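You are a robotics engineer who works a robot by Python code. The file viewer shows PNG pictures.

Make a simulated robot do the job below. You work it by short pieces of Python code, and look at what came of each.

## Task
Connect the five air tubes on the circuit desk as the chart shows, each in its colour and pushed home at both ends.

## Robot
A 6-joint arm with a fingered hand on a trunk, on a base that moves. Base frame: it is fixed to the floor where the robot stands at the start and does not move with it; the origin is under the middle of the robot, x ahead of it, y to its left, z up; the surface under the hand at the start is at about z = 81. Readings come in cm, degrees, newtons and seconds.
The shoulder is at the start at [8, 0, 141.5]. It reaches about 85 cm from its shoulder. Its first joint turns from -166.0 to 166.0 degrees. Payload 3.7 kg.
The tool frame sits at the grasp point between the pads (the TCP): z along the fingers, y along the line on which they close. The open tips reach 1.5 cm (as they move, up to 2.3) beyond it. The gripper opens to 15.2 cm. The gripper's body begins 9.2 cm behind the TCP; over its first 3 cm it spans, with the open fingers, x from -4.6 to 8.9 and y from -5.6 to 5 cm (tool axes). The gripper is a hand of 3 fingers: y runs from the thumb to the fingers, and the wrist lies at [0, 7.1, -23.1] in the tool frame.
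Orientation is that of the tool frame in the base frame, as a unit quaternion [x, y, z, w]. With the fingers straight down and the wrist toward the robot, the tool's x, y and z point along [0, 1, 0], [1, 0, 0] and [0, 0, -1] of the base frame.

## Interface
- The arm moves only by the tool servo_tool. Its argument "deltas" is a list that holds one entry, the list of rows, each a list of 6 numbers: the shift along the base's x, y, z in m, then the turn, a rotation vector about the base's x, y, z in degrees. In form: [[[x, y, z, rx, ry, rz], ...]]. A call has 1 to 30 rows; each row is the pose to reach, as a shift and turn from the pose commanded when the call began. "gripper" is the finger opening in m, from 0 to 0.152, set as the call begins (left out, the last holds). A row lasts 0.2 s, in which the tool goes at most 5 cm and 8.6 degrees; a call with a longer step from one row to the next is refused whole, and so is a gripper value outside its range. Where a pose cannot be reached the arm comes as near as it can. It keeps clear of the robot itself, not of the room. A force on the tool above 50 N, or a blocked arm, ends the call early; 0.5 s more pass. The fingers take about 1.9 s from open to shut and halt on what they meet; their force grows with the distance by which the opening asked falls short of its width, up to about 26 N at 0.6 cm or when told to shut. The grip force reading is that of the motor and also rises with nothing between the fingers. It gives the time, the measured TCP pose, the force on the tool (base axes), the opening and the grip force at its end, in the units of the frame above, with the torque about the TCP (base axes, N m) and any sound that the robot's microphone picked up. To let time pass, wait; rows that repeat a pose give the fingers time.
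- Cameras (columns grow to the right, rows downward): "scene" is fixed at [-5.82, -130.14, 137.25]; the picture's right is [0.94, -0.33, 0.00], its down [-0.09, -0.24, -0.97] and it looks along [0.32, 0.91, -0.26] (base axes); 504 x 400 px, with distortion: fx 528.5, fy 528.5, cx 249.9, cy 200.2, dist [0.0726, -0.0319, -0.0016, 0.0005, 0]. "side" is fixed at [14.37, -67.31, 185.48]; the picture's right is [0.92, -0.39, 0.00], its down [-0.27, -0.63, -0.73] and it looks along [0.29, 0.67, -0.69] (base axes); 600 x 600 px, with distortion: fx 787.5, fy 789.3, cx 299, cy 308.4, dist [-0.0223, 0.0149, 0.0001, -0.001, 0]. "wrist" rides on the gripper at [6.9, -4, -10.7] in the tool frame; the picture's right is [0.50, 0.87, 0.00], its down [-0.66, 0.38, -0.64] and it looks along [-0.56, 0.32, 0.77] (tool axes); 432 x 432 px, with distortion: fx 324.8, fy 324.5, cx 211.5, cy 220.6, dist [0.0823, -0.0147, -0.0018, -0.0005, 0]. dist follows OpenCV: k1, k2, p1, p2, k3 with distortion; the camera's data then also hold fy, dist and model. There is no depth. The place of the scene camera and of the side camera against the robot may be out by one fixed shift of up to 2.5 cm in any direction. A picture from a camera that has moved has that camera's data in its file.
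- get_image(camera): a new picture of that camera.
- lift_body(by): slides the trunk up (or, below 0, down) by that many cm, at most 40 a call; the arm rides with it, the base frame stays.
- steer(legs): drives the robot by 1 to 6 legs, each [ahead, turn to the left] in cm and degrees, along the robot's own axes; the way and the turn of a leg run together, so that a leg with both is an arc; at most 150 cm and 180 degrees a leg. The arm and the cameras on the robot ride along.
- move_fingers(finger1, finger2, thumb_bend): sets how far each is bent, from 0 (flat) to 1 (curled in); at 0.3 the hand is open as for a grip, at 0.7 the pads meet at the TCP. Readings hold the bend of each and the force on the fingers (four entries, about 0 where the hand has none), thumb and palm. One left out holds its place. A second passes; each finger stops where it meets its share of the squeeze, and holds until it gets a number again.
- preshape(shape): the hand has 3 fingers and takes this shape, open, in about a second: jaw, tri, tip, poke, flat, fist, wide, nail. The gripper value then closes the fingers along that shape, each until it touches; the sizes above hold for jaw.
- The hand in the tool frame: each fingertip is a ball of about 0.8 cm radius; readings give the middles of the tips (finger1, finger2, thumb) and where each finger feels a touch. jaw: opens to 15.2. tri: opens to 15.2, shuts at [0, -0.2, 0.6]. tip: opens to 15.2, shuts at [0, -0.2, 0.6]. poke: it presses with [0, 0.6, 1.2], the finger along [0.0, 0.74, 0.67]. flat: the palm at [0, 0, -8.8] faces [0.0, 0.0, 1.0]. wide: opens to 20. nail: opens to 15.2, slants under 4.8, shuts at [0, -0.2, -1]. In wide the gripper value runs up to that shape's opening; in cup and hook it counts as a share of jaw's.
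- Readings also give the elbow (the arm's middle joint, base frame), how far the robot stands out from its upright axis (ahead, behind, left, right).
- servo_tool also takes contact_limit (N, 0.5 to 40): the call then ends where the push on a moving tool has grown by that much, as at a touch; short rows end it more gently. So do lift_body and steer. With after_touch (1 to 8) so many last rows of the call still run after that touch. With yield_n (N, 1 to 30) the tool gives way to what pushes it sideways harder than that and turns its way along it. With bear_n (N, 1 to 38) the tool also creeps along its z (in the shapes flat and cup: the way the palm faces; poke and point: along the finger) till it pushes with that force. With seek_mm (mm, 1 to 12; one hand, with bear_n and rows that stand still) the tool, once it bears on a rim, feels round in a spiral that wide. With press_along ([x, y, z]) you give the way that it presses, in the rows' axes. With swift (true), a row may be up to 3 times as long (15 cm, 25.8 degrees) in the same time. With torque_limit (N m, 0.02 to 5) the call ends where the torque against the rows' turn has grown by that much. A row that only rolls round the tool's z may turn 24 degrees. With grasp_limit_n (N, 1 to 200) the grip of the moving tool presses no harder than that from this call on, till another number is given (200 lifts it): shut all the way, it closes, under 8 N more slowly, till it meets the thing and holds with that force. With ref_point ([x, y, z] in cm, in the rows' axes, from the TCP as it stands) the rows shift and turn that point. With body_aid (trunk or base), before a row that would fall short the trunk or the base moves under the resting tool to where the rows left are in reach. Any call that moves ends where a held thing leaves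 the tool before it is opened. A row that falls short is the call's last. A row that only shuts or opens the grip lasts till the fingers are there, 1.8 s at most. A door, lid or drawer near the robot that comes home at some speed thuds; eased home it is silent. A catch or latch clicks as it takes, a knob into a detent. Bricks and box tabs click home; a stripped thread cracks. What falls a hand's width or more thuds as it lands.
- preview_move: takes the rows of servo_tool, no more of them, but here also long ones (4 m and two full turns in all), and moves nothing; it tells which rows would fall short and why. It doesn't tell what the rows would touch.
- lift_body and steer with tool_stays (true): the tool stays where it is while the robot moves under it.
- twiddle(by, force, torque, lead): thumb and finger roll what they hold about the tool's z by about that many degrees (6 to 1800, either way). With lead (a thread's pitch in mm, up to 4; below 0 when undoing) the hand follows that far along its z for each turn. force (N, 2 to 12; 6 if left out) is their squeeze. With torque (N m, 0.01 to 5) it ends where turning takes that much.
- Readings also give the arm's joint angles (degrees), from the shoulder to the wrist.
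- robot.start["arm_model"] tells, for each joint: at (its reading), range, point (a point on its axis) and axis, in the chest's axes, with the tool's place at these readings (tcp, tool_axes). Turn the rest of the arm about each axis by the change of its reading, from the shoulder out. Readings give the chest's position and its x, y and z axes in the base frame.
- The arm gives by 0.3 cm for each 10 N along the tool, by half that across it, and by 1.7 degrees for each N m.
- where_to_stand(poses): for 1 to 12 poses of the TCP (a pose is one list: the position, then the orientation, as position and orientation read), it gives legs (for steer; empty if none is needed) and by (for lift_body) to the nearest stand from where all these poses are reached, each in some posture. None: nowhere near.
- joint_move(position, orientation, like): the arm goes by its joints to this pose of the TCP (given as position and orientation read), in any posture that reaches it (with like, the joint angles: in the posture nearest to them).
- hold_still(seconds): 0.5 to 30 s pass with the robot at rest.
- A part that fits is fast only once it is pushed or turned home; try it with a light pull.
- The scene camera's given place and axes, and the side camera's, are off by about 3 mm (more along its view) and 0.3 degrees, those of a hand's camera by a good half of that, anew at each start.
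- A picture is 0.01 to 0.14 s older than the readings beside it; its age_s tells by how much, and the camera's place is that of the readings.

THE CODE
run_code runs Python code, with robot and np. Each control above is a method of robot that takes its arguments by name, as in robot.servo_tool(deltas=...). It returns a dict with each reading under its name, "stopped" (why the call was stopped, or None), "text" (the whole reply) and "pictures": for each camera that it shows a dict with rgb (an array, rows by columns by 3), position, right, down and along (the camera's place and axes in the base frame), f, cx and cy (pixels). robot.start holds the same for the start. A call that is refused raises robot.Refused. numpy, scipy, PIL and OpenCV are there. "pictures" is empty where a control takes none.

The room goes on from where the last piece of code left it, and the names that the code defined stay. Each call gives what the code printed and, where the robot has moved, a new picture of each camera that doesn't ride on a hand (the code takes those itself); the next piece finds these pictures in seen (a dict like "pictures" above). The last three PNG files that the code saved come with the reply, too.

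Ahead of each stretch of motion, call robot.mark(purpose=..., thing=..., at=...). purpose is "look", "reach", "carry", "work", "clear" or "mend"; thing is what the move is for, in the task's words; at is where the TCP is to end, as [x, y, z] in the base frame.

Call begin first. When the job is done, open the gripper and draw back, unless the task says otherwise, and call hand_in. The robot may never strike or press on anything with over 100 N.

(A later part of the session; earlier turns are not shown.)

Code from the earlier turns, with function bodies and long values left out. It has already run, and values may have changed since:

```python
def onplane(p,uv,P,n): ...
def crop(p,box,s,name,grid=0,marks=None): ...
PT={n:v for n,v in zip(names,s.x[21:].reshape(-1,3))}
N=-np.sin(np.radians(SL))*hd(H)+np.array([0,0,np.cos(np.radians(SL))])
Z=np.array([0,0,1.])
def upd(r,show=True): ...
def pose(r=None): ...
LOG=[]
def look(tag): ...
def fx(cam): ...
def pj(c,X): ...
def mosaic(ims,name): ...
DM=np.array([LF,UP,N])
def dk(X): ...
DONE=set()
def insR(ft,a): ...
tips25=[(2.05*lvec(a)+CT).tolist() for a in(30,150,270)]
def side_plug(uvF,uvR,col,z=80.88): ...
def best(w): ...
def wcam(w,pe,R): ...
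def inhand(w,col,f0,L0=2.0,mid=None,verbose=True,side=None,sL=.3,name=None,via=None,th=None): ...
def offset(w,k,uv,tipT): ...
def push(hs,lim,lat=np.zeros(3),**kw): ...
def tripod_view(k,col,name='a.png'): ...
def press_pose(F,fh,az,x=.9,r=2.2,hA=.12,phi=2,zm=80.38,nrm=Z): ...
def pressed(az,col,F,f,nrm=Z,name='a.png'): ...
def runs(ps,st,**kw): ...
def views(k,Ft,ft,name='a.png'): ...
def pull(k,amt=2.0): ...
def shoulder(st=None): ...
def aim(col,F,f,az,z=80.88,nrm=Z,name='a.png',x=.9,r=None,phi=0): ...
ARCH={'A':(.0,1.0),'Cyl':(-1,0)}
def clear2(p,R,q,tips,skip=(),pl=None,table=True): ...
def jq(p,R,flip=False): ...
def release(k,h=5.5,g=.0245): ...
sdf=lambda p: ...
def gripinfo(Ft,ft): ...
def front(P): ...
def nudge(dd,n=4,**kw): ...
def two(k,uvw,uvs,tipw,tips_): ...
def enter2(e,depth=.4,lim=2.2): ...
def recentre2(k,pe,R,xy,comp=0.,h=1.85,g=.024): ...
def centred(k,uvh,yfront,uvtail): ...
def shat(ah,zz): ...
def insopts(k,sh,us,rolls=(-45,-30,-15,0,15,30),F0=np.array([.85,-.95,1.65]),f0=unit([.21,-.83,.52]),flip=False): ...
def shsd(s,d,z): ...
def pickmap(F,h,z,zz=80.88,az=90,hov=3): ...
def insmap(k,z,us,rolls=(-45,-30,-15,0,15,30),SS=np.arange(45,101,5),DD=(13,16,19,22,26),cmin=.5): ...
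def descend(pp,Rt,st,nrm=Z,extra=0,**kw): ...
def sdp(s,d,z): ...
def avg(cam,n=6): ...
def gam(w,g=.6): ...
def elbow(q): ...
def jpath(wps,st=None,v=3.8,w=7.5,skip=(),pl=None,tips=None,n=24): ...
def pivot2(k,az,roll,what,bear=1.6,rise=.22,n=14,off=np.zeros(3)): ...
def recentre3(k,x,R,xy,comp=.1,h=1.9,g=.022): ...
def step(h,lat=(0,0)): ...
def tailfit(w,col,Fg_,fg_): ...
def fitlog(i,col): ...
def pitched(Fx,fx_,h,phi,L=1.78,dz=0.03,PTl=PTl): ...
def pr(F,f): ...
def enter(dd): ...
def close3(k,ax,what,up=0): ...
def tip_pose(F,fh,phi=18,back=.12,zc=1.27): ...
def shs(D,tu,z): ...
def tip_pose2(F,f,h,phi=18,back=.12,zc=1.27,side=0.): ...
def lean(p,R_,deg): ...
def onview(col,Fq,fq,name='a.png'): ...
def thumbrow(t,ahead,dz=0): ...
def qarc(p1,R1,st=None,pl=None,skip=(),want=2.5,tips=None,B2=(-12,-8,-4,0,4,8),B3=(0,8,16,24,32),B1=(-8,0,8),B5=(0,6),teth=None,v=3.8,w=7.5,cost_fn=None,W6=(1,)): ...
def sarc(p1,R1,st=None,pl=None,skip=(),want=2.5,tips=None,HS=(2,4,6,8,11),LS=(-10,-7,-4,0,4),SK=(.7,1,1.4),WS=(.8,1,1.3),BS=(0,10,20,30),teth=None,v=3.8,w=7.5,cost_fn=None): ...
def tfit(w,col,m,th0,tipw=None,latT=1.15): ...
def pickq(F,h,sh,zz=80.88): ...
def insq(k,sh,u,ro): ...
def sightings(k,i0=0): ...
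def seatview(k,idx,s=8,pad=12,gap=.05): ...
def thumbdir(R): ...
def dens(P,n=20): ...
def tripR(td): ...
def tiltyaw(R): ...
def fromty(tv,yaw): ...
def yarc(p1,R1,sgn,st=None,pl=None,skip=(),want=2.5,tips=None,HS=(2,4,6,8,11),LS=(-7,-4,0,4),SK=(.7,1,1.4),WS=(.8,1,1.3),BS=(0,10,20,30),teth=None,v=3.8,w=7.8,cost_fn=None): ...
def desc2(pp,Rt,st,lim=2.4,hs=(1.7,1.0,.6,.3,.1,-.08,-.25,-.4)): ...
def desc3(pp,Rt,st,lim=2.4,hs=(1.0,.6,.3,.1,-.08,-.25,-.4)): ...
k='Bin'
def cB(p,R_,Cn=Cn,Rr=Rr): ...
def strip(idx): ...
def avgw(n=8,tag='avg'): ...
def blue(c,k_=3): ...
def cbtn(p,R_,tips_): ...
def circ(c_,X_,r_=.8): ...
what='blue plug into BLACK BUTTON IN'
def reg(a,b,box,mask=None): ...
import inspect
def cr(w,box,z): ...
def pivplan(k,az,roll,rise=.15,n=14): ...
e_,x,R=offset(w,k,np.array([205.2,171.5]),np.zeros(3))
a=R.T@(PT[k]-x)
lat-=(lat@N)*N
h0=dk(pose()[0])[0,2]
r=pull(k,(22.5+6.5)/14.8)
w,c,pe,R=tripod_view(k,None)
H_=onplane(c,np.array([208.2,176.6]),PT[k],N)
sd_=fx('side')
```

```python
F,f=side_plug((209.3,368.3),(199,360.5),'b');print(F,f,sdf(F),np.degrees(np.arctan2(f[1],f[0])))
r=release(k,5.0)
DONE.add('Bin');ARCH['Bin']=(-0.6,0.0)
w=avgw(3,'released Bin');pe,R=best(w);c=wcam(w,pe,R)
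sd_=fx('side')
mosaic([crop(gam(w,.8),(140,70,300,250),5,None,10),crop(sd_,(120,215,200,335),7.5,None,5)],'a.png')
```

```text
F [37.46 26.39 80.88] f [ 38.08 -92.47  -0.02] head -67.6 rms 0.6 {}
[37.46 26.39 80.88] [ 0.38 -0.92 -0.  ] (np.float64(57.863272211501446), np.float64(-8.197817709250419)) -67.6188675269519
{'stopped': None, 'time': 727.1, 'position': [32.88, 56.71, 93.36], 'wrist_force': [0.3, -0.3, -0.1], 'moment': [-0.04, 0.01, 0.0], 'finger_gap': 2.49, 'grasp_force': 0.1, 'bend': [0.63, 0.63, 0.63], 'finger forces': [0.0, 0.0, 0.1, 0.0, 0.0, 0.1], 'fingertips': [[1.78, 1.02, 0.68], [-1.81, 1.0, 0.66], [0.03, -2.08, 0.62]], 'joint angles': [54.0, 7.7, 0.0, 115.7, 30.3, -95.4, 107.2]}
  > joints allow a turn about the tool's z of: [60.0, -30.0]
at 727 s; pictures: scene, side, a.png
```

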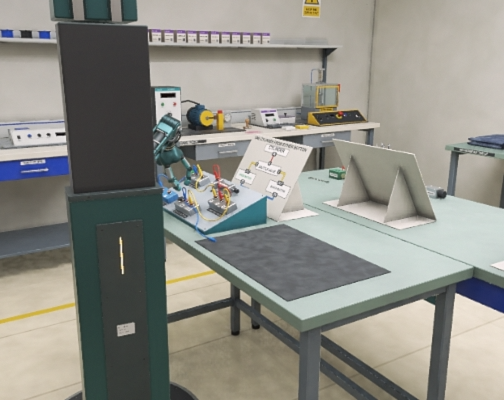

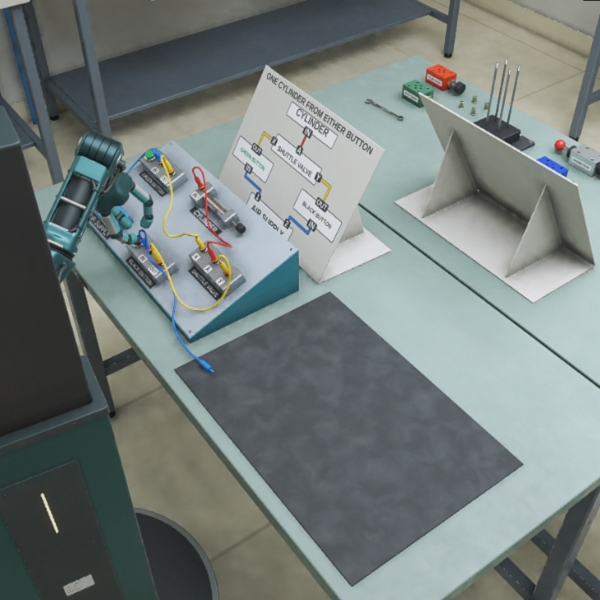

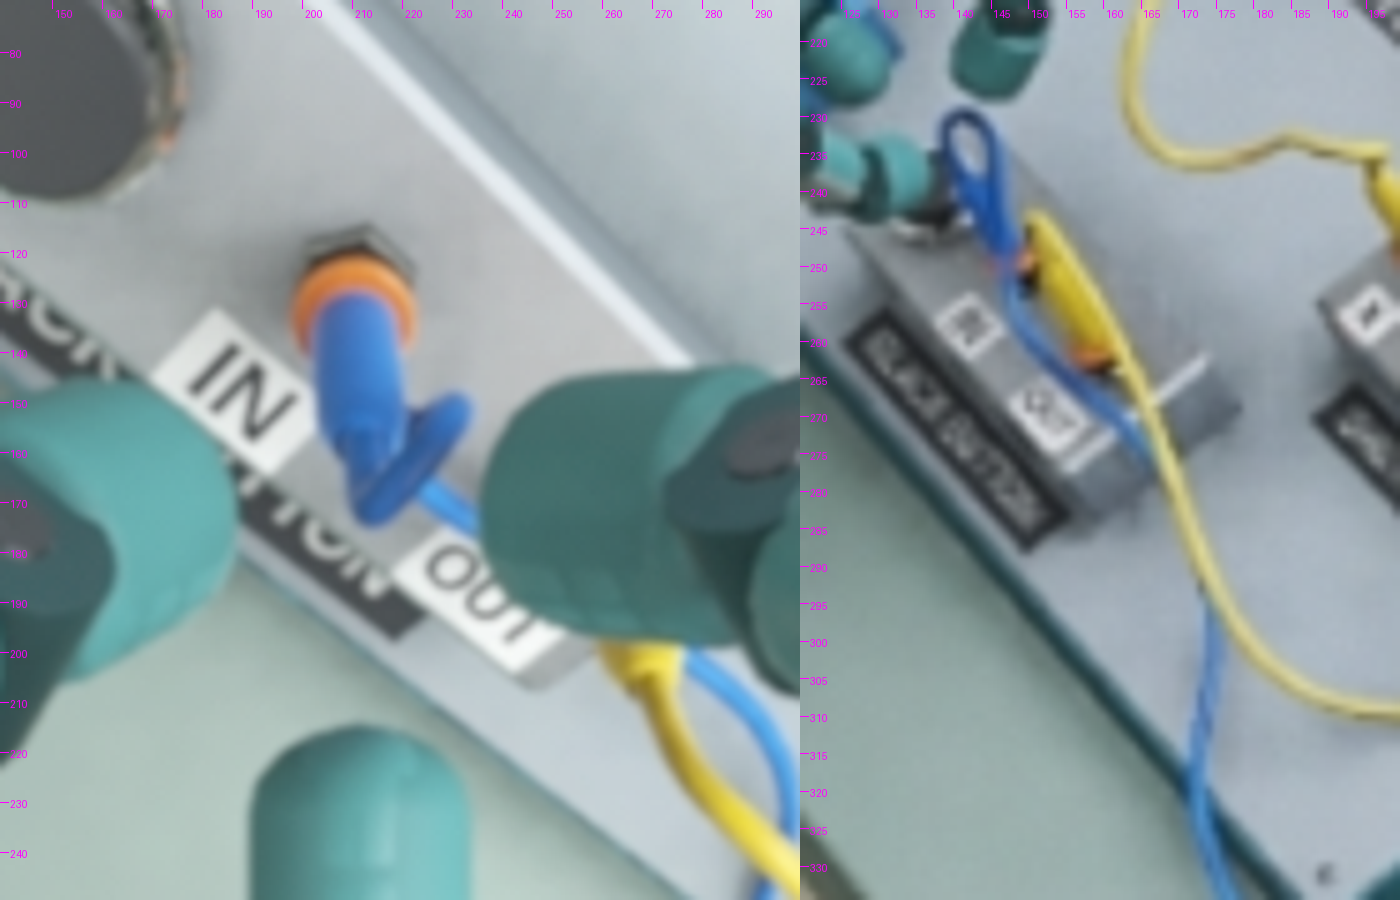

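```python
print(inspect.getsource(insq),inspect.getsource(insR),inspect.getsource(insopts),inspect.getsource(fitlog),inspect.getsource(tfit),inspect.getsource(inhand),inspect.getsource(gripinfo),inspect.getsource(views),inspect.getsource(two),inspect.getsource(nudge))
pp,Rt=press_pose(F,f,90,r=2.07,x=.93,phi=-1)
print(pp,jq(pp,Rt),jq(pp+2.4*Z,Rt),tiltyaw(Rt),tiltyaw(pose()[1]),clear2(pp,Rt,jq(pp,Rt),tips25,table=False))
for u in (120,135,150,165,175,190):
    for roll in (-30,-45,-60):
        print(u,roll,insq('S2',shoulder(),u,roll))
```

```text
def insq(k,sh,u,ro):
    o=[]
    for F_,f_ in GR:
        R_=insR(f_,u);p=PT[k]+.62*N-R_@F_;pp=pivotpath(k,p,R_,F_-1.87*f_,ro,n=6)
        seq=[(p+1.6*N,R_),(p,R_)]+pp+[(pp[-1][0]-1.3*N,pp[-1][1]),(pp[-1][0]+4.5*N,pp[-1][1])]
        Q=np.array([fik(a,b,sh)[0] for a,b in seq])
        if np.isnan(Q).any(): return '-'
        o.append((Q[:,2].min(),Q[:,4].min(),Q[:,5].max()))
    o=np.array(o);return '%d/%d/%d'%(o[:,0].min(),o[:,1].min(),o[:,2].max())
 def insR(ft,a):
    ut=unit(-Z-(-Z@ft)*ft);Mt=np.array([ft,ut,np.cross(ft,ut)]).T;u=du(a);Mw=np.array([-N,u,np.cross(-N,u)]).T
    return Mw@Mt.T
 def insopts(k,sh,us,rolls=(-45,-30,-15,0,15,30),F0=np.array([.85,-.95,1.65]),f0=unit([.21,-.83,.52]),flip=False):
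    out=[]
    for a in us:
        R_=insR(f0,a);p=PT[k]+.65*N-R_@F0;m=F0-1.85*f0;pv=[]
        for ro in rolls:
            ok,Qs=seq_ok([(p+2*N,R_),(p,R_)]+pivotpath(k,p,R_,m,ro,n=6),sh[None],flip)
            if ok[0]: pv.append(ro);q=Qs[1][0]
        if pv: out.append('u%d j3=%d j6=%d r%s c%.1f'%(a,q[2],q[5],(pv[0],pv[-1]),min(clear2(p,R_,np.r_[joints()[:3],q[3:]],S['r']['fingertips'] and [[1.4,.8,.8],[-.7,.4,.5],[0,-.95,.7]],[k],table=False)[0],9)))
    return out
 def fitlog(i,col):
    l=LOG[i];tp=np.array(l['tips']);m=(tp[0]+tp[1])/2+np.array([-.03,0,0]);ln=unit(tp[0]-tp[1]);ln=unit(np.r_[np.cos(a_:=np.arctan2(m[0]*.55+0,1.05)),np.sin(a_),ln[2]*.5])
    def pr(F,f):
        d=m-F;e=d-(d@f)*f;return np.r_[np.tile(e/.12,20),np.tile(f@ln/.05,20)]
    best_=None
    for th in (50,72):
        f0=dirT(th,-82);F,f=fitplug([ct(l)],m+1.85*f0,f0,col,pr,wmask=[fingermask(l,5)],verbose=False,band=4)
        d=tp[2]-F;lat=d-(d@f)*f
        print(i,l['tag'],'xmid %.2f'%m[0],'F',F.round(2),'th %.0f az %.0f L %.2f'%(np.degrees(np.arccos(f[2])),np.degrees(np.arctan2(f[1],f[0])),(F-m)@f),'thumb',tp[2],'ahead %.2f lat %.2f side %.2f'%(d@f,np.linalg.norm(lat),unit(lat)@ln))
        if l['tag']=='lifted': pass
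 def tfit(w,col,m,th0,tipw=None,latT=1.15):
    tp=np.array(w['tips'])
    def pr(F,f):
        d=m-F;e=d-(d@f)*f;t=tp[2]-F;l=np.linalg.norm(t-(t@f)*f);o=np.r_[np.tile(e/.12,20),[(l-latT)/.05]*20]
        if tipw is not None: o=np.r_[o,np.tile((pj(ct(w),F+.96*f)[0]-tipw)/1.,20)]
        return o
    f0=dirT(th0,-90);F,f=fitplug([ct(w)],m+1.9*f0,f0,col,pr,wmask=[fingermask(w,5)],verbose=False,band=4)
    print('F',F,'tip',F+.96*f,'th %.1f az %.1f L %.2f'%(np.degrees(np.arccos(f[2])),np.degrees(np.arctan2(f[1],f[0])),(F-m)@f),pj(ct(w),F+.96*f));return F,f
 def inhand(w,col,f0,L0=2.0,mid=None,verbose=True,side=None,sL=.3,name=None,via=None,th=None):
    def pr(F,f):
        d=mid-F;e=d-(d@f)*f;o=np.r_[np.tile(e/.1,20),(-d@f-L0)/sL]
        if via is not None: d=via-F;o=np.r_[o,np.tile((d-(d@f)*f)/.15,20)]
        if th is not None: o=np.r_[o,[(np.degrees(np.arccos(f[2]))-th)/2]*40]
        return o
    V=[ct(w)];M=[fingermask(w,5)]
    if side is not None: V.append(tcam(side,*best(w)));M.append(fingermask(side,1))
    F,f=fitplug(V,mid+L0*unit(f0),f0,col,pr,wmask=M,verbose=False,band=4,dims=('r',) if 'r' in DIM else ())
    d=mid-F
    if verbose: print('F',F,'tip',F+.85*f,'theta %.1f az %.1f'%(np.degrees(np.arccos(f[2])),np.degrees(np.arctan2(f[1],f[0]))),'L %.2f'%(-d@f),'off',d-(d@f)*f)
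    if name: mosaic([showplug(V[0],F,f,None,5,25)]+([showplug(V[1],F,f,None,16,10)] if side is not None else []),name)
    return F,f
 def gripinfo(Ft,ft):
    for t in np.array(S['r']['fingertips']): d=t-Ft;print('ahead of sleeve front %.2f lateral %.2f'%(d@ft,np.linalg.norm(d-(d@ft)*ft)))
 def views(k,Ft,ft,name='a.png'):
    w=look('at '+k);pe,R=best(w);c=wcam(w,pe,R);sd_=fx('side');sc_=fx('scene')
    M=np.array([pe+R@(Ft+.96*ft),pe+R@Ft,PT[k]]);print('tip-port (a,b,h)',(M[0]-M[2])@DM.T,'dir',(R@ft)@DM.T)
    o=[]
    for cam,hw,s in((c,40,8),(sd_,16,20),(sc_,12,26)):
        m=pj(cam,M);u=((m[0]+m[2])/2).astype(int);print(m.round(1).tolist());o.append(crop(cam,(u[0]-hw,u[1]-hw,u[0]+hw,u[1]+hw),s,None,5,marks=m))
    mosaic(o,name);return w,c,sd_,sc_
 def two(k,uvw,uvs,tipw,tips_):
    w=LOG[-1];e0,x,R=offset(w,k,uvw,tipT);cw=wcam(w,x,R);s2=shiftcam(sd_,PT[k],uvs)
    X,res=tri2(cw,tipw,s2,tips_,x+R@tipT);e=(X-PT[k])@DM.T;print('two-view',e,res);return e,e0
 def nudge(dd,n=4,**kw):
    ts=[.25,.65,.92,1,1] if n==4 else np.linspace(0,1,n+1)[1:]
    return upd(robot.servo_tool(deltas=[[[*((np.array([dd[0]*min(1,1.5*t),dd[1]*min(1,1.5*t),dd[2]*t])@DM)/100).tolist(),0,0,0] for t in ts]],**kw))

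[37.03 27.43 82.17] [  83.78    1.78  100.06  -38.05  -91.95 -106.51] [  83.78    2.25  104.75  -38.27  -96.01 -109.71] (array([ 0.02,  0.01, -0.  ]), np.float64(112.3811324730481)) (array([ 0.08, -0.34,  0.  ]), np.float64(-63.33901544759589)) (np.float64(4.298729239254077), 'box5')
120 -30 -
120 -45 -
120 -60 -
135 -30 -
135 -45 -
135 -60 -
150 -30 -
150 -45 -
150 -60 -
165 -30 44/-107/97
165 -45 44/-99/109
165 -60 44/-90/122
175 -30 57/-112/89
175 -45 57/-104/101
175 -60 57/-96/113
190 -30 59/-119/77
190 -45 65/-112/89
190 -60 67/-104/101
at 727 s; pictures: none, as the robot has not moved
```

```python
what='blue plug for AIR SUPPLY 2'
ps,st=yarc(pp+2.4*Z,Rt,+1,BS=(0,10,20,30,40,55),want=2.5)
print(len(ps))
```

```text
134 candidates; yaw 176
bow 4 -4 0.7 1 40 len 34 cost 36 j5 [-100.0, -104.0, -107.0, -109.0, -109.0, -109.0, -108.0, -108.0, -108.0, -110.0, -111.0, -110.0, -108.0, -105.0, -100.0, -96.0]
[(0.8, 'archBin'), (1.0, 'archBout'), (1.4, 'archBout'), (2.3, 'archBout'), (2.9, 'archBout'), (3.3, 'archBout'), (4.3, 'archBout'), (5.6, 'archBout'), (7.0, 'archBout'), (7.8, 'table'), (7.1, 'table'), (6.3, 'box5'), (5.3, 'box5'), (4.3, 'table'), (3.4, 'table'), (2.6, 'table')]
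rows 28 worst 0.0 maxstep 10.0 min [  54.  -19.  105.  -42. -111. -110.] max [ 84.   8. 137.  35. -95. 107.] end [  84.    2.  105.  -38.  -96. -110.]
[[18, -8, 7], [16, -8, 8], [13, -9, 9], [11, -10, 9], [9, -11, 9], [6, -12, 8], [4, -13, 8], [1, -13, 7], [-1, -13, 6], [-3, -14, 4], [-5, -14, 3], [-7, -14, 2], [-9, -14, 0], [-11, -13, -1]]
28
at 727 s; pictures: none, as the robot has not moved
```

```python
robot.mark(purpose='reach',thing=what,at=pp.tolist())
r=runs(ps,st,gripper=.0245,grasp_limit_n=22)
F,f,pp,Rt,st=aim('b',F,f,90,z=80.88,phi=-1,x=.9,r=2.07)
w=LOG[-1];crop(gam(w,.8),(0,0,432,432),2,'b.png')
```

```text
{'stopped': None, 'time': 733.1, 'position': [37.15, 27.47, 84.55], 'wrist_force': [-0.5, 0.2, -0.2], 'moment': [-0.02, -0.03, -0.03], 'finger_gap': 2.49, 'grasp_force': 0.1, 'bend': [0.64, 0.63, 0.63], 'finger forces': [0.1, 0.0, 0.0, 0.0, 0.1, 0.1], 'fingertips': [[1.78, 1.02, 0.68], [-1.81, 1.0, 0.66], [0.03, -2.08, 0.62]], 'joint angles': [84.0, 2.3, 0.0, 104.8, -38.2, -95.8, -109.6]}
  > joints allow a turn about the tool's z of: [30.0, -60.0]
F [37.56 26.45 80.88] f [ 35.6  -93.45  -0.06] head -69.1 rms 0.47 {}
shift [ 0.05  0.15 -2.4 ] turn [-0.11  0.25 -1.39]
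at 733 s; pictures: scene, side, a.png, b.png
```

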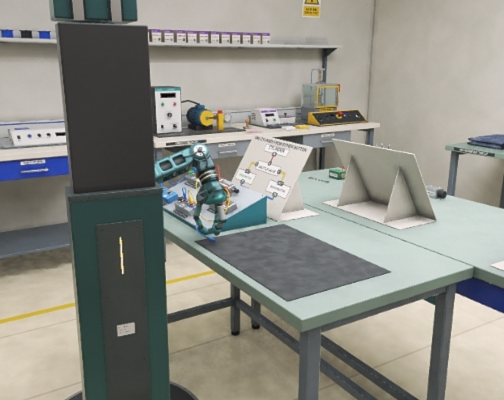

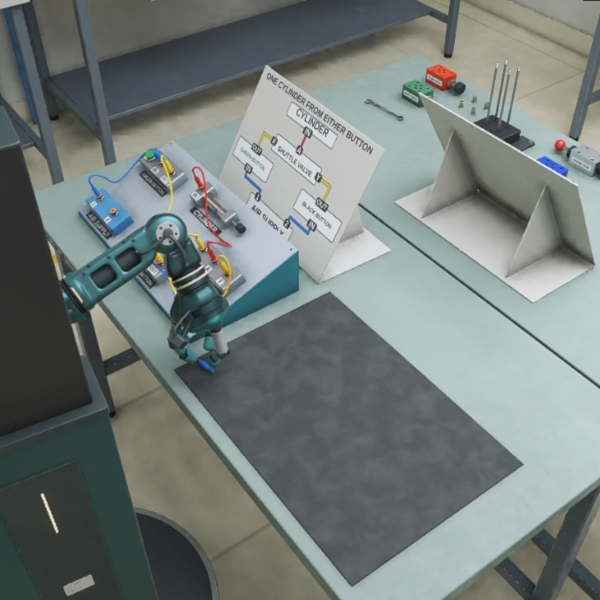

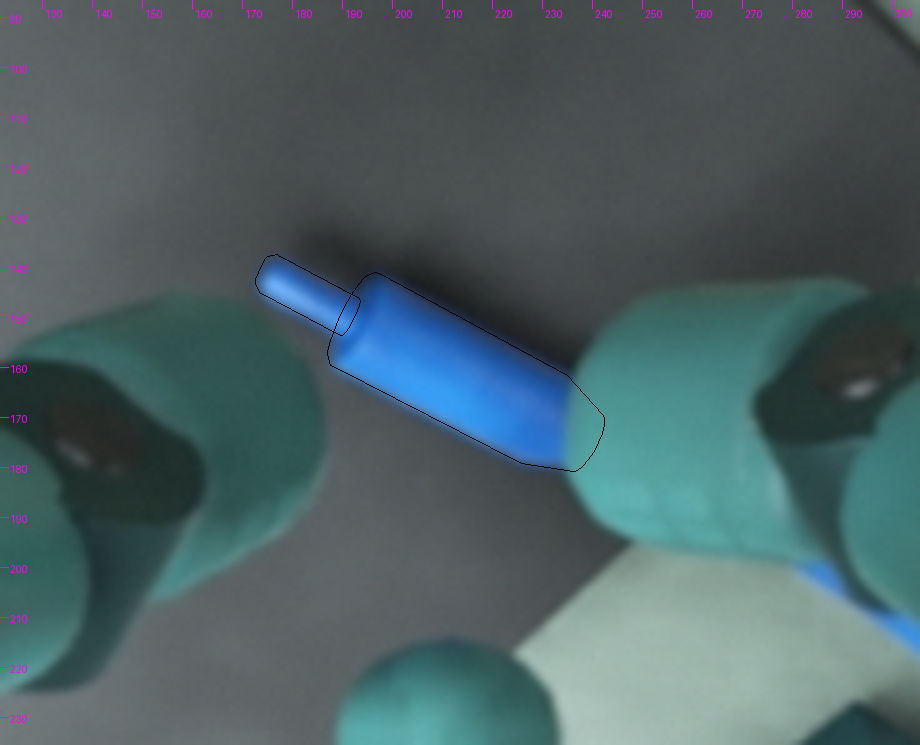

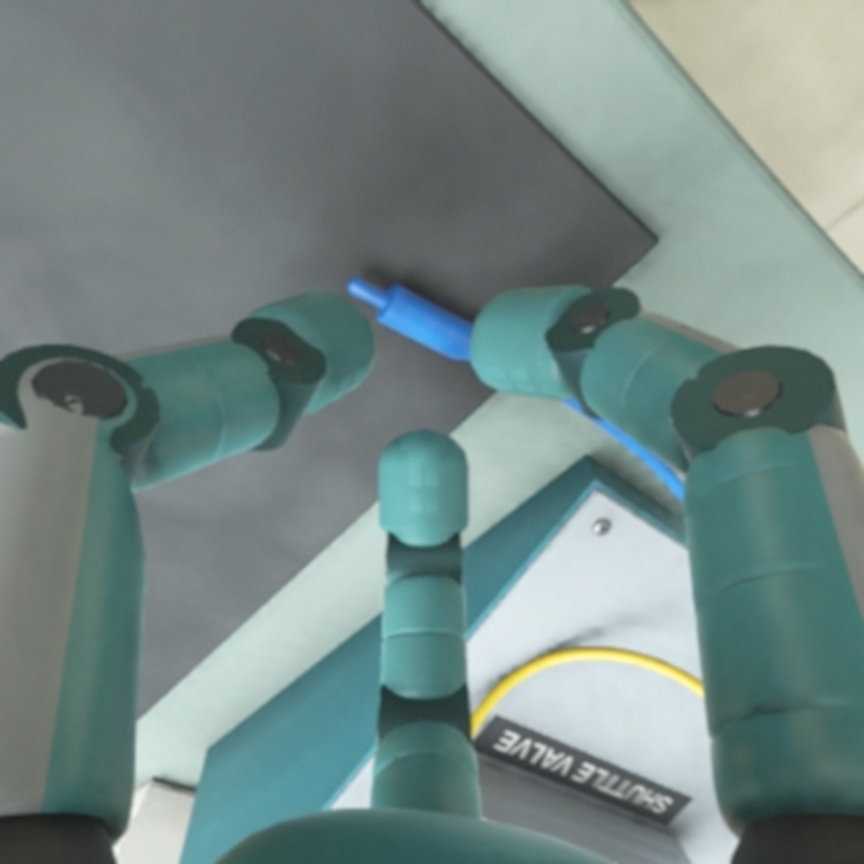

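```python
r=desc3(pp,Rt,st)
print(pose()[0]-pp)
pressed(90,'b',F,f)
```

```text
{'stopped': "stopped in row 9: the force on the tool changed by as much as was asked; the commanded pose now lies on the row's line, as far along as the tool got", 'time': 735.7, 'position': [37.16, 27.59, 82.04], 'wrist_force': [0.4, -0.3, 2.3], 'moment': [-0.08, -0.03, -0.03], 'finger_gap': 2.43, 'grasp_force': 0.0, 'bend': [0.64, 0.63, 0.64], 'finger forces': [0.0, 0.0, 0.1, 0.0, 2.0, 0.1], 'fingertips': [[1.78, 1.02, 0.68], [-1.81, 1.0, 0.66], [0.03, -2.08, 0.62]], 'joint angles': [83.6, 2.4, 0.0, 99.1, -38.3, -92.5, -105.0]}
  > touch: [-, -, [0.13, -1.76, 1.18]]
  > joints allow a turn about the tool's z of: [40.0, -60.0]
  > stopped in row 9: the force on the tool changed by as much as was asked; the commanded pose now lies on the row's line, as far along as the tool got
[ 0.02  0.06 -0.13]
moved 0.07 -0.14 yaw 1.0
  ahead -2.28 left -1.61 h 0.93
  ahead -2.27 left 1.98 h 0.96
  ahead 0.81 left 0.14 h 0.94
at 736 s; pictures: scene, side, a.png
```

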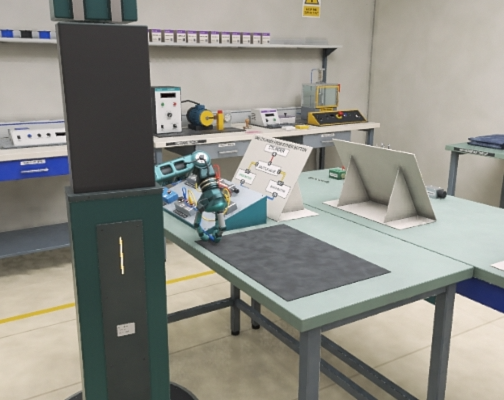

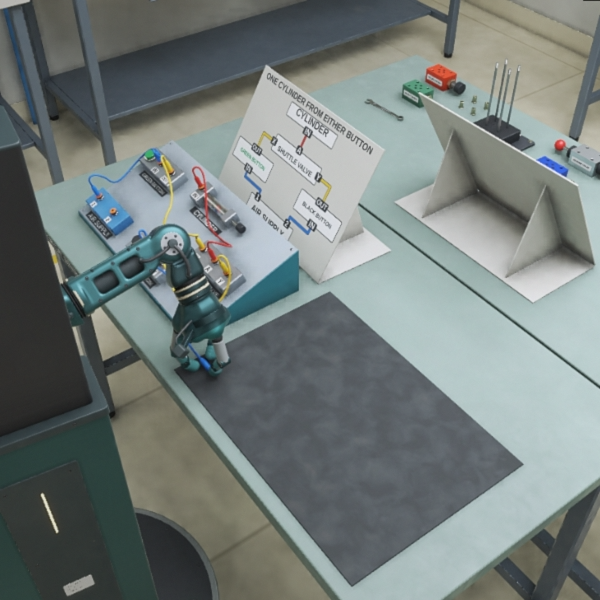

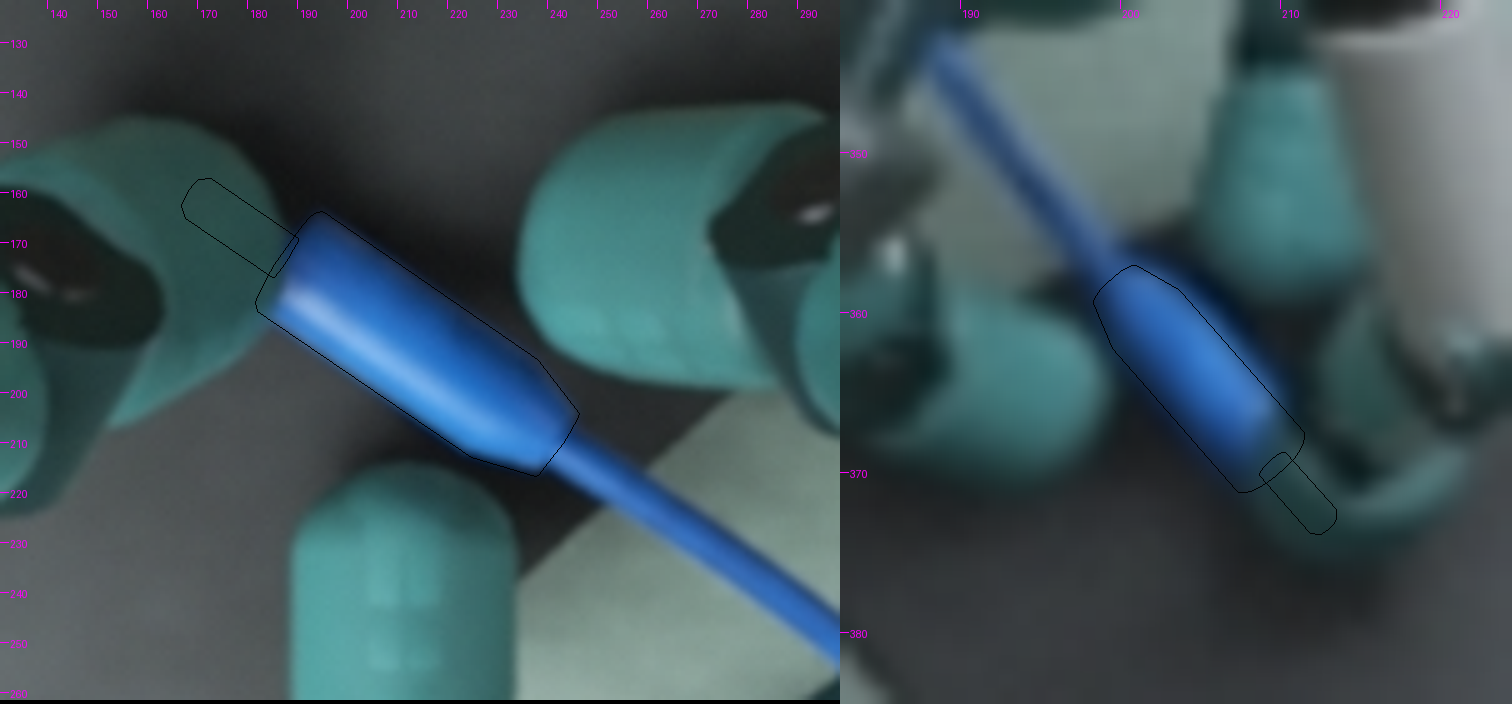

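```python
r=upd(robot.move_fingers(finger1=.688,finger2=.705))
w=look('pinched');crop(gam(w,.75),(140,130,300,260),6,'a.png',10)
print(r['finger forces'],r['fingertips'])
```

```text
{'stopped': None, 'time': 736.9, 'position': [37.15, 27.64, 82.07], 'wrist_force': [0.2, -0.8, 1.1], 'moment': [-0.04, 0.0, 0.01], 'finger_gap': 1.53, 'grasp_force': 9.9, 'bend': [0.67, 0.68, 0.64], 'finger forces': [8.2, 9.0, 0.0, 0.0, 2.3, 0.0], 'fingertips': [[1.22, 0.71, 0.8], [-0.9, 0.47, 0.73], [0.03, -2.08, 0.62]], 'joint angles': [83.5, 2.4, 0.0, 99.1, -38.3, -92.5, -105.0]}
  > mean force: [-0.05, -0.42, 1.97]
  > touch: [[0.63, 0.74, 0.85], [-0.38, 0.62, 0.78], [0.08, -1.79, 1.2]]
[8.2, 9.0, 0.0, 0.0, 2.3, 0.0] [[1.22, 0.71, 0.8], [-0.9, 0.47, 0.73], [0.03, -2.08, 0.62]]
at 737 s; pictures: scene, side, a.png
```

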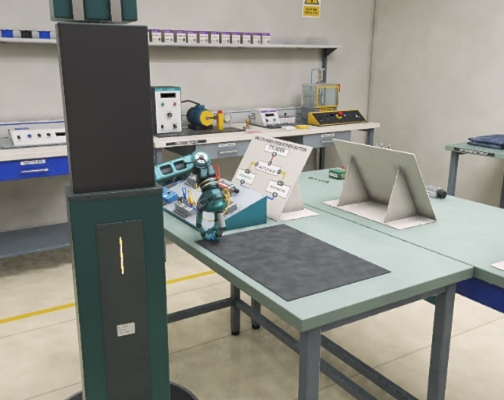

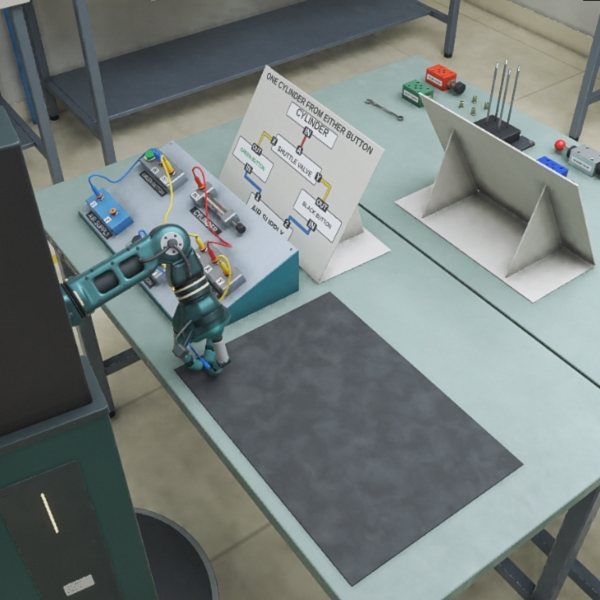

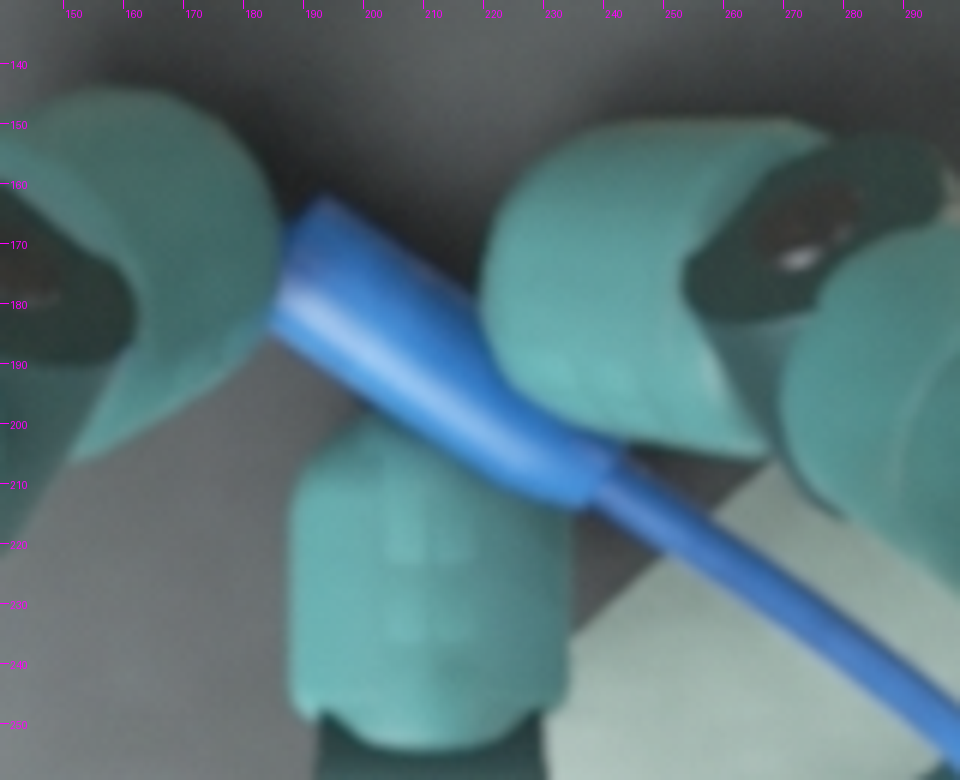

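```python
print(LOG[-1].keys())
for i,l in enumerate(LOG):
    if i>150 and any(s in l['tag'] for s in ('pinch','lift','swung','grip','clos')): print(i,l['tag'],l['tips'],l.get('forces'),l.get('ff'))
```

```text
dict_keys(['position', 'right', 'down', 'along', 'f', 'cx', 'cy', 'fy', 'dist', 'model', 'age_s', 'rgb', 'tcp', 'tag', 'tips'])
153 pinched [[1.23, 0.7, 0.7], [-0.85, 0.48, 0.64], [0.03, -2.1, 0.54]] None None
154 lifted [[1.45, 0.85, 0.62], [-0.75, 0.42, 0.63], [0.03, -2.1, 0.54]] None None
155 swung [[1.45, 0.85, 0.62], [-0.75, 0.42, 0.63], [0.03, -2.1, 0.54]] None None
156 swung [[1.5, 0.76, 0.85], [-0.72, 0.38, 0.65], [0.06, -1.0, 0.71]] None None
169 pinched [[1.2, 0.65, 0.71], [-0.92, 0.49, 0.58], [-0.03, -2.16, 0.73]] None None
170 lifted [[1.58, 0.94, 0.76], [-0.27, 0.18, 0.33], [0.0, -2.09, 0.61]] None None
171 lifted2 [[1.58, 0.94, 0.76], [-0.27, 0.18, 0.33], [0.0, -2.09, 0.61]] None None
176 pinched [[1.15, 0.68, 0.69], [-1.1, 0.65, 0.83], [-0.02, -2.12, 0.69]] None None
177 lifted [[1.28, 0.69, 0.78], [-0.84, 0.46, 0.65], [-0.02, -2.02, 0.65]] None None
178 swung [[1.3, 0.7, 0.64], [-0.93, 0.49, 0.81], [0.04, -1.23, 0.74]] None None
196 pinched [[1.11, 0.67, 0.7], [-1.0, 0.64, 0.8], [0.02, -2.09, 0.61]] None None
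197 lifted [[1.27, 0.8, 0.84], [-0.91, 0.53, 0.76], [0.02, -2.09, 0.61]] None None
198 swung [[1.27, 0.8, 0.84], [-0.9, 0.42, 0.55], [0.07, -1.47, 0.53]] None None
219 pinched [[1.24, 0.71, 0.7], [-0.91, 0.65, 0.79], [-0.02, -2.13, 0.75]] None None
220 lifted [[1.29, 0.65, 0.72], [-0.84, 0.48, 0.74], [0.11, -2.01, 0.67]] None None
221 swung [[1.3, 0.65, 0.78], [-0.84, 0.48, 0.74], [0.01, -0.58, 0.39]] None None
222 swung [[1.19, 0.69, 0.61], [-0.84, 0.48, 0.74], [0.06, -1.42, 0.4]] None None
225 swung [[0.98, 0.6, 0.43], [-1.14, 0.58, 0.76], [0.06, -1.42, 0.4]] None None
239 pinched [[1.04, 0.7, 0.61], [-0.96, 0.66, 0.8], [-0.01, -2.09, 0.63]] None None
240 lifted [[1.2, 0.71, 0.73], [-1.04, 0.62, 0.7], [-0.02, -2.16, 0.72]] None None
241 swung [[1.07, 0.55, 0.68], [-0.38, 0.21, 0.6], [0.0, -1.18, 0.59]] None None
246 pinched [[1.35, 0.82, 0.91], [-0.66, 0.36, 0.61], [0.0, -2.12, 0.52]] None None
247 lifted [[1.15, 0.68, 0.8], [-0.97, 0.68, 0.67], [0.01, -2.15, 0.7]] None None
251 pinched [[1.15, 0.74, 0.72], [-0.89, 0.47, 0.73], [0.01, -2.13, 0.76]] None None
252 lifted [[1.51, 0.94, 0.79], [-0.57, 0.33, 0.55], [-0.01, -1.96, 0.67]] None None
253 swung [[1.0, 0.66, 0.61], [-0.57, 0.33, 0.55], [0.04, -1.18, 0.56]] None None
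257 pinched [[1.1, 0.53, 0.66], [-1.02, 0.65, 0.89], [0.01, -1.45, 0.59]] None None
258 lifted [[1.02, 0.61, 0.57], [-1.14, 0.7, 0.92], [0.01, -1.45, 0.59]] None None
259 lifted high [[0.97, 0.45, 0.58], [-1.14, 0.7, 0.92], [0.01, -1.45, 0.59]] None None
283 pinched [[1.16, 0.71, 0.77], [-1.0, 0.57, 0.73], [0.01, -2.13, 0.63]] None None
284 pinched [[1.16, 0.71, 0.77], [-0.82, 0.57, 0.72], [0.01, -2.13, 0.63]] None None
285 lifted [[1.2, 0.68, 0.8], [-0.88, 0.52, 0.73], [0.01, -2.13, 0.63]] None None
286 lifted [[1.2, 0.68, 0.8], [-0.88, 0.52, 0.73], [0.01, -2.13, 0.63]] None None
287 lifted [[1.31, 0.76, 0.72], [-0.81, 0.48, 0.63], [0.01, -2.13, 0.63]] None None
288 swung [[1.17, 0.66, 0.77], [-1.12, 0.59, 0.69], [-0.01, -1.61, 0.5]] None None
289 swung [[1.17, 0.66, 0.77], [-1.12, 0.59, 0.69], [-0.01, -1.61, 0.5]] None None
290 swung [[1.17, 0.66, 0.77], [-0.97, 0.67, 0.58], [-0.1, -0.93, 0.48]] None None
291 swung [[1.17, 0.66, 0.77], [-0.97, 0.67, 0.58], [-0.1, -0.93, 0.48]] None None
313 pinched [[1.24, 0.73, 0.77], [-0.97, 0.52, 0.64], [-0.05, -2.07, 0.71]] None None
314 lifted [[1.48, 0.86, 0.76], [-0.5, 0.23, 0.46], [-0.05, -2.07, 0.71]] None None
317 pinched [[1.23, 0.73, 0.64], [-1.01, 0.63, 0.79], [0.02, -2.19, 0.6]] None None
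318 pinched [[1.03, 0.58, 0.78], [-0.99, 0.65, 0.72], [0.02, -2.19, 0.6]] None None
319 lifted [[1.16, 0.71, 0.73], [-0.86, 0.43, 0.66], [-0.03, -2.02, 0.6]] None None
320 lifted [[1.04, 0.7, 0.74], [-1.1, 0.54, 0.65], [-0.03, -2.02, 0.6]] None None
321 lifted [[1.77, 1.03, 0.82], [-0.45, 0.17, 0.5], [-0.03, -2.02, 0.6]] None None
322 lifted [[1.77, 1.03, 0.82], [-0.45, 0.17, 0.5], [-0.03, -2.02, 0.6]] None None
323 lifted [[0.9, 0.45, 0.68], [-1.36, 0.84, 0.83], [-0.03, -2.02, 0.6]] None None
324 lifted [[1.37, 0.84, 0.75], [-0.77, 0.43, 0.51], [-0.03, -2.02, 0.6]] None None
325 swung [[1.37, 0.84, 0.75], [-0.77, 0.43, 0.51], [-0.01, -1.62, 0.49]] None None
326 swung [[1.43, 0.87, 1.0], [-0.52, 0.23, 0.53], [-0.01, -1.11, 0.65]] None None
327 swung [[1.43, 0.87, 1.0], [-0.52, 0.23, 0.53], [-0.01, -1.11, 0.65]] None None
334 pinched [[1.3, 0.76, 0.75], [-0.84, 0.5, 0.66], [-0.05, -2.15, 0.49]] None None
335 lifted [[1.21, 0.7, 0.64], [-0.93, 0.64, 0.72], [-0.05, -2.15, 0.49]] None None
336 swung [[1.01, 0.65, 0.66], [-0.93, 0.64, 0.72], [0.01, -1.56, 0.61]] None None
337 swung [[0.91, 0.43, 0.51], [-1.04, 0.64, 0.76], [0.01, -1.56, 0.61]] None None
338 swung [[0.91, 0.43, 0.51], [-1.04, 0.64, 0.76], [0.01, -1.56, 0.61]] None None
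339 swung [[0.76, 0.43, 0.54], [-1.04, 0.64, 0.76], [0.01, -1.56, 0.61]] None None
340 swung [[1.02, 0.66, 0.73], [-0.8, 0.52, 0.65], [0.01, -1.56, 0.61]] None None
341 swung [[1.02, 0.66, 0.73], [-0.8, 0.52, 0.65], [0.01, -1.56, 0.61]] None None
362 pinched [[1.22, 0.71, 0.8], [-0.9, 0.47, 0.73], [0.03, -2.08, 0.62]] None None
at 737 s; pictures: none, as the robot has not moved
```

```python
r=upd(robot.move_fingers(finger1=.691,finger2=.705))
w=look('pinched');crop(gam(w,.75),(140,130,300,260),6,'a.png',10)
print(r['finger forces'],r['fingertips'])
```

```text
{'stopped': None, 'time': 737.8, 'position': [37.14, 27.62, 82.05], 'wrist_force': [-1.1, -0.1, 2.9], 'moment': [-0.04, -0.03, 0.01], 'finger_gap': 1.47, 'grasp_force': 11.6, 'bend': [0.67, 0.68, 0.64], 'finger forces': [10.0, 9.7, 0.0, 0.1, 2.7, 0.0], 'fingertips': [[1.09, 0.58, 0.75], [-0.98, 0.58, 0.67], [0.03, -2.08, 0.62]], 'joint angles': [83.5, 2.4, 0.0, 99.1, -38.3, -92.5, -105.0]}
  > mean force: [-0.27, -0.14, 2.2]
  > touch: [[0.57, 0.61, 0.73], [-0.4, 0.55, 0.71], [0.08, -1.57, 1.05]]
[10.0, 9.7, 0.0, 0.1, 2.7, 0.0] [[1.09, 0.58, 0.75], [-0.98, 0.58, 0.67], [0.03, -2.08, 0.62]]
at 738 s; pictures: scene, side, a.png
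```

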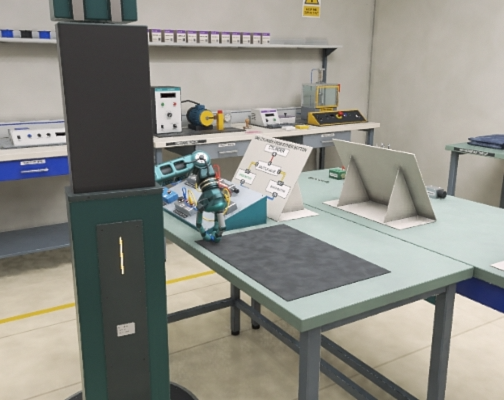

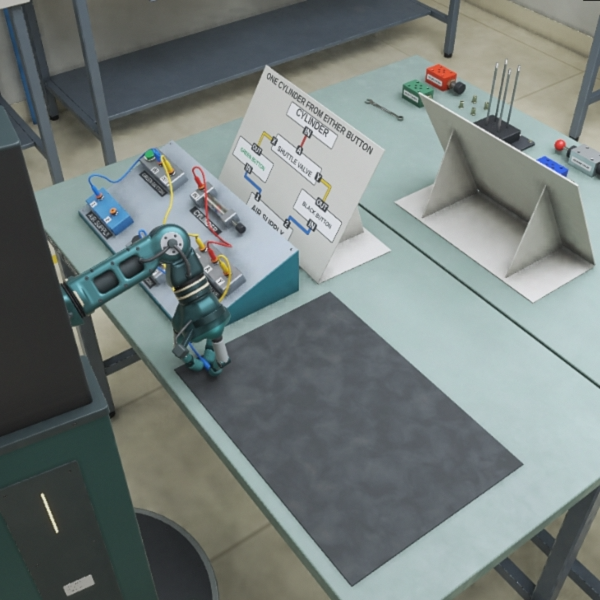

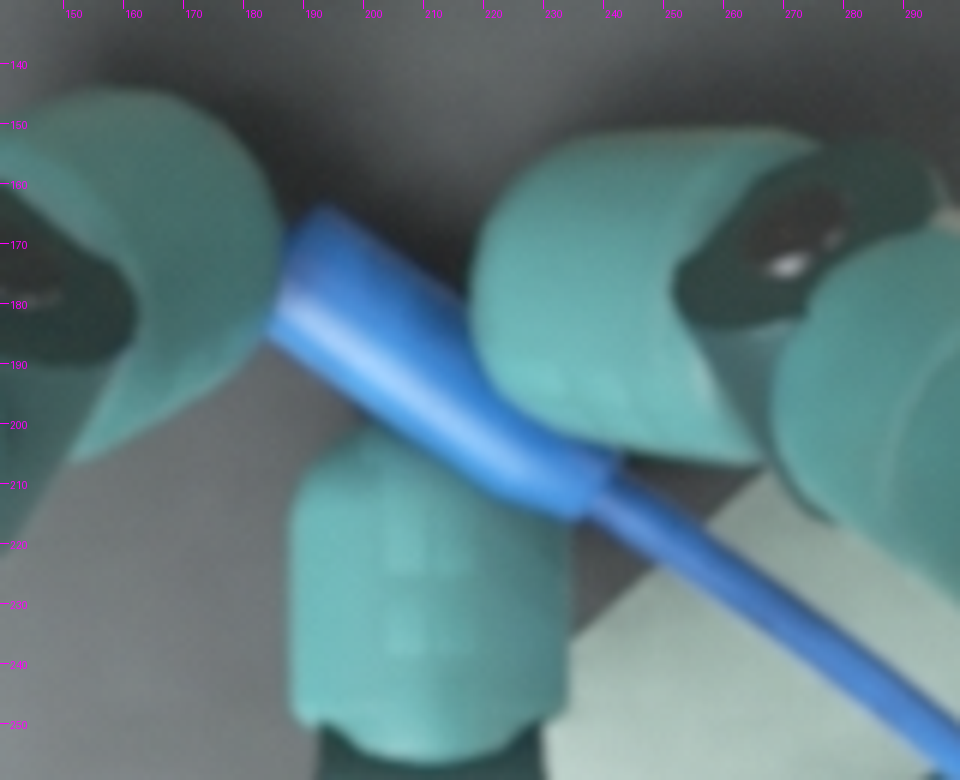

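```python
k='S2';what='blue plug into AIR SUPPLY 2'
robot.mark(purpose='carry',thing=what,at=(PT[k]+3*N).tolist())
r=upd(robot.servo_tool(deltas=[[[*((h*Z-b*f)/100).tolist(),0,0,0] for h,b in((.3,0),(.7,0),(1.2,.15),(1.6,.4),(1.75,.5))]]))
w=look('lifted');fitlog(len(LOG)-1,'b');crop(gam(w,.75),(140,130,300,260),6,'a.png',10)
```

```text
{'stopped': None, 'time': 739.8, 'position': [36.82, 28.17, 83.73], 'wrist_force': [0.5, -0.3, -0.1], 'moment': [-0.02, 0.0, -0.03], 'finger_gap': 1.48, 'grasp_force': 9.9, 'bend': [0.67, 0.68, 0.64], 'finger forces': [9.3, 9.5, 0.0, 0.0, 0.7, 0.0], 'fingertips': [[1.24, 0.65, 0.77], [-0.98, 0.58, 0.67], [0.03, -2.08, 0.62]], 'joint angles': [82.4, 2.3, 0.0, 102.8, -38.6, -96.1, -106.4]}
  > touch: [[0.59, 0.64, 0.88], [-0.41, 0.6, 0.8], [0.14, -1.5, 1.07]]
  > joints allow a turn about the tool's z of: [30.0, -60.0]
364 lifted xmid 0.10 F [ 0.15 -1.31  1.25] th 74 az -87 L 2.00 thumb [ 0.03 -2.08  0.62] ahead 0.55 lat 0.83 side -0.21
364 lifted xmid 0.10 F [ 0.15 -1.31  1.25] th 74 az -87 L 2.00 thumb [ 0.03 -2.08  0.62] ahead 0.55 lat 0.83 side -0.21
at 740 s; pictures: scene, side, a.png
```

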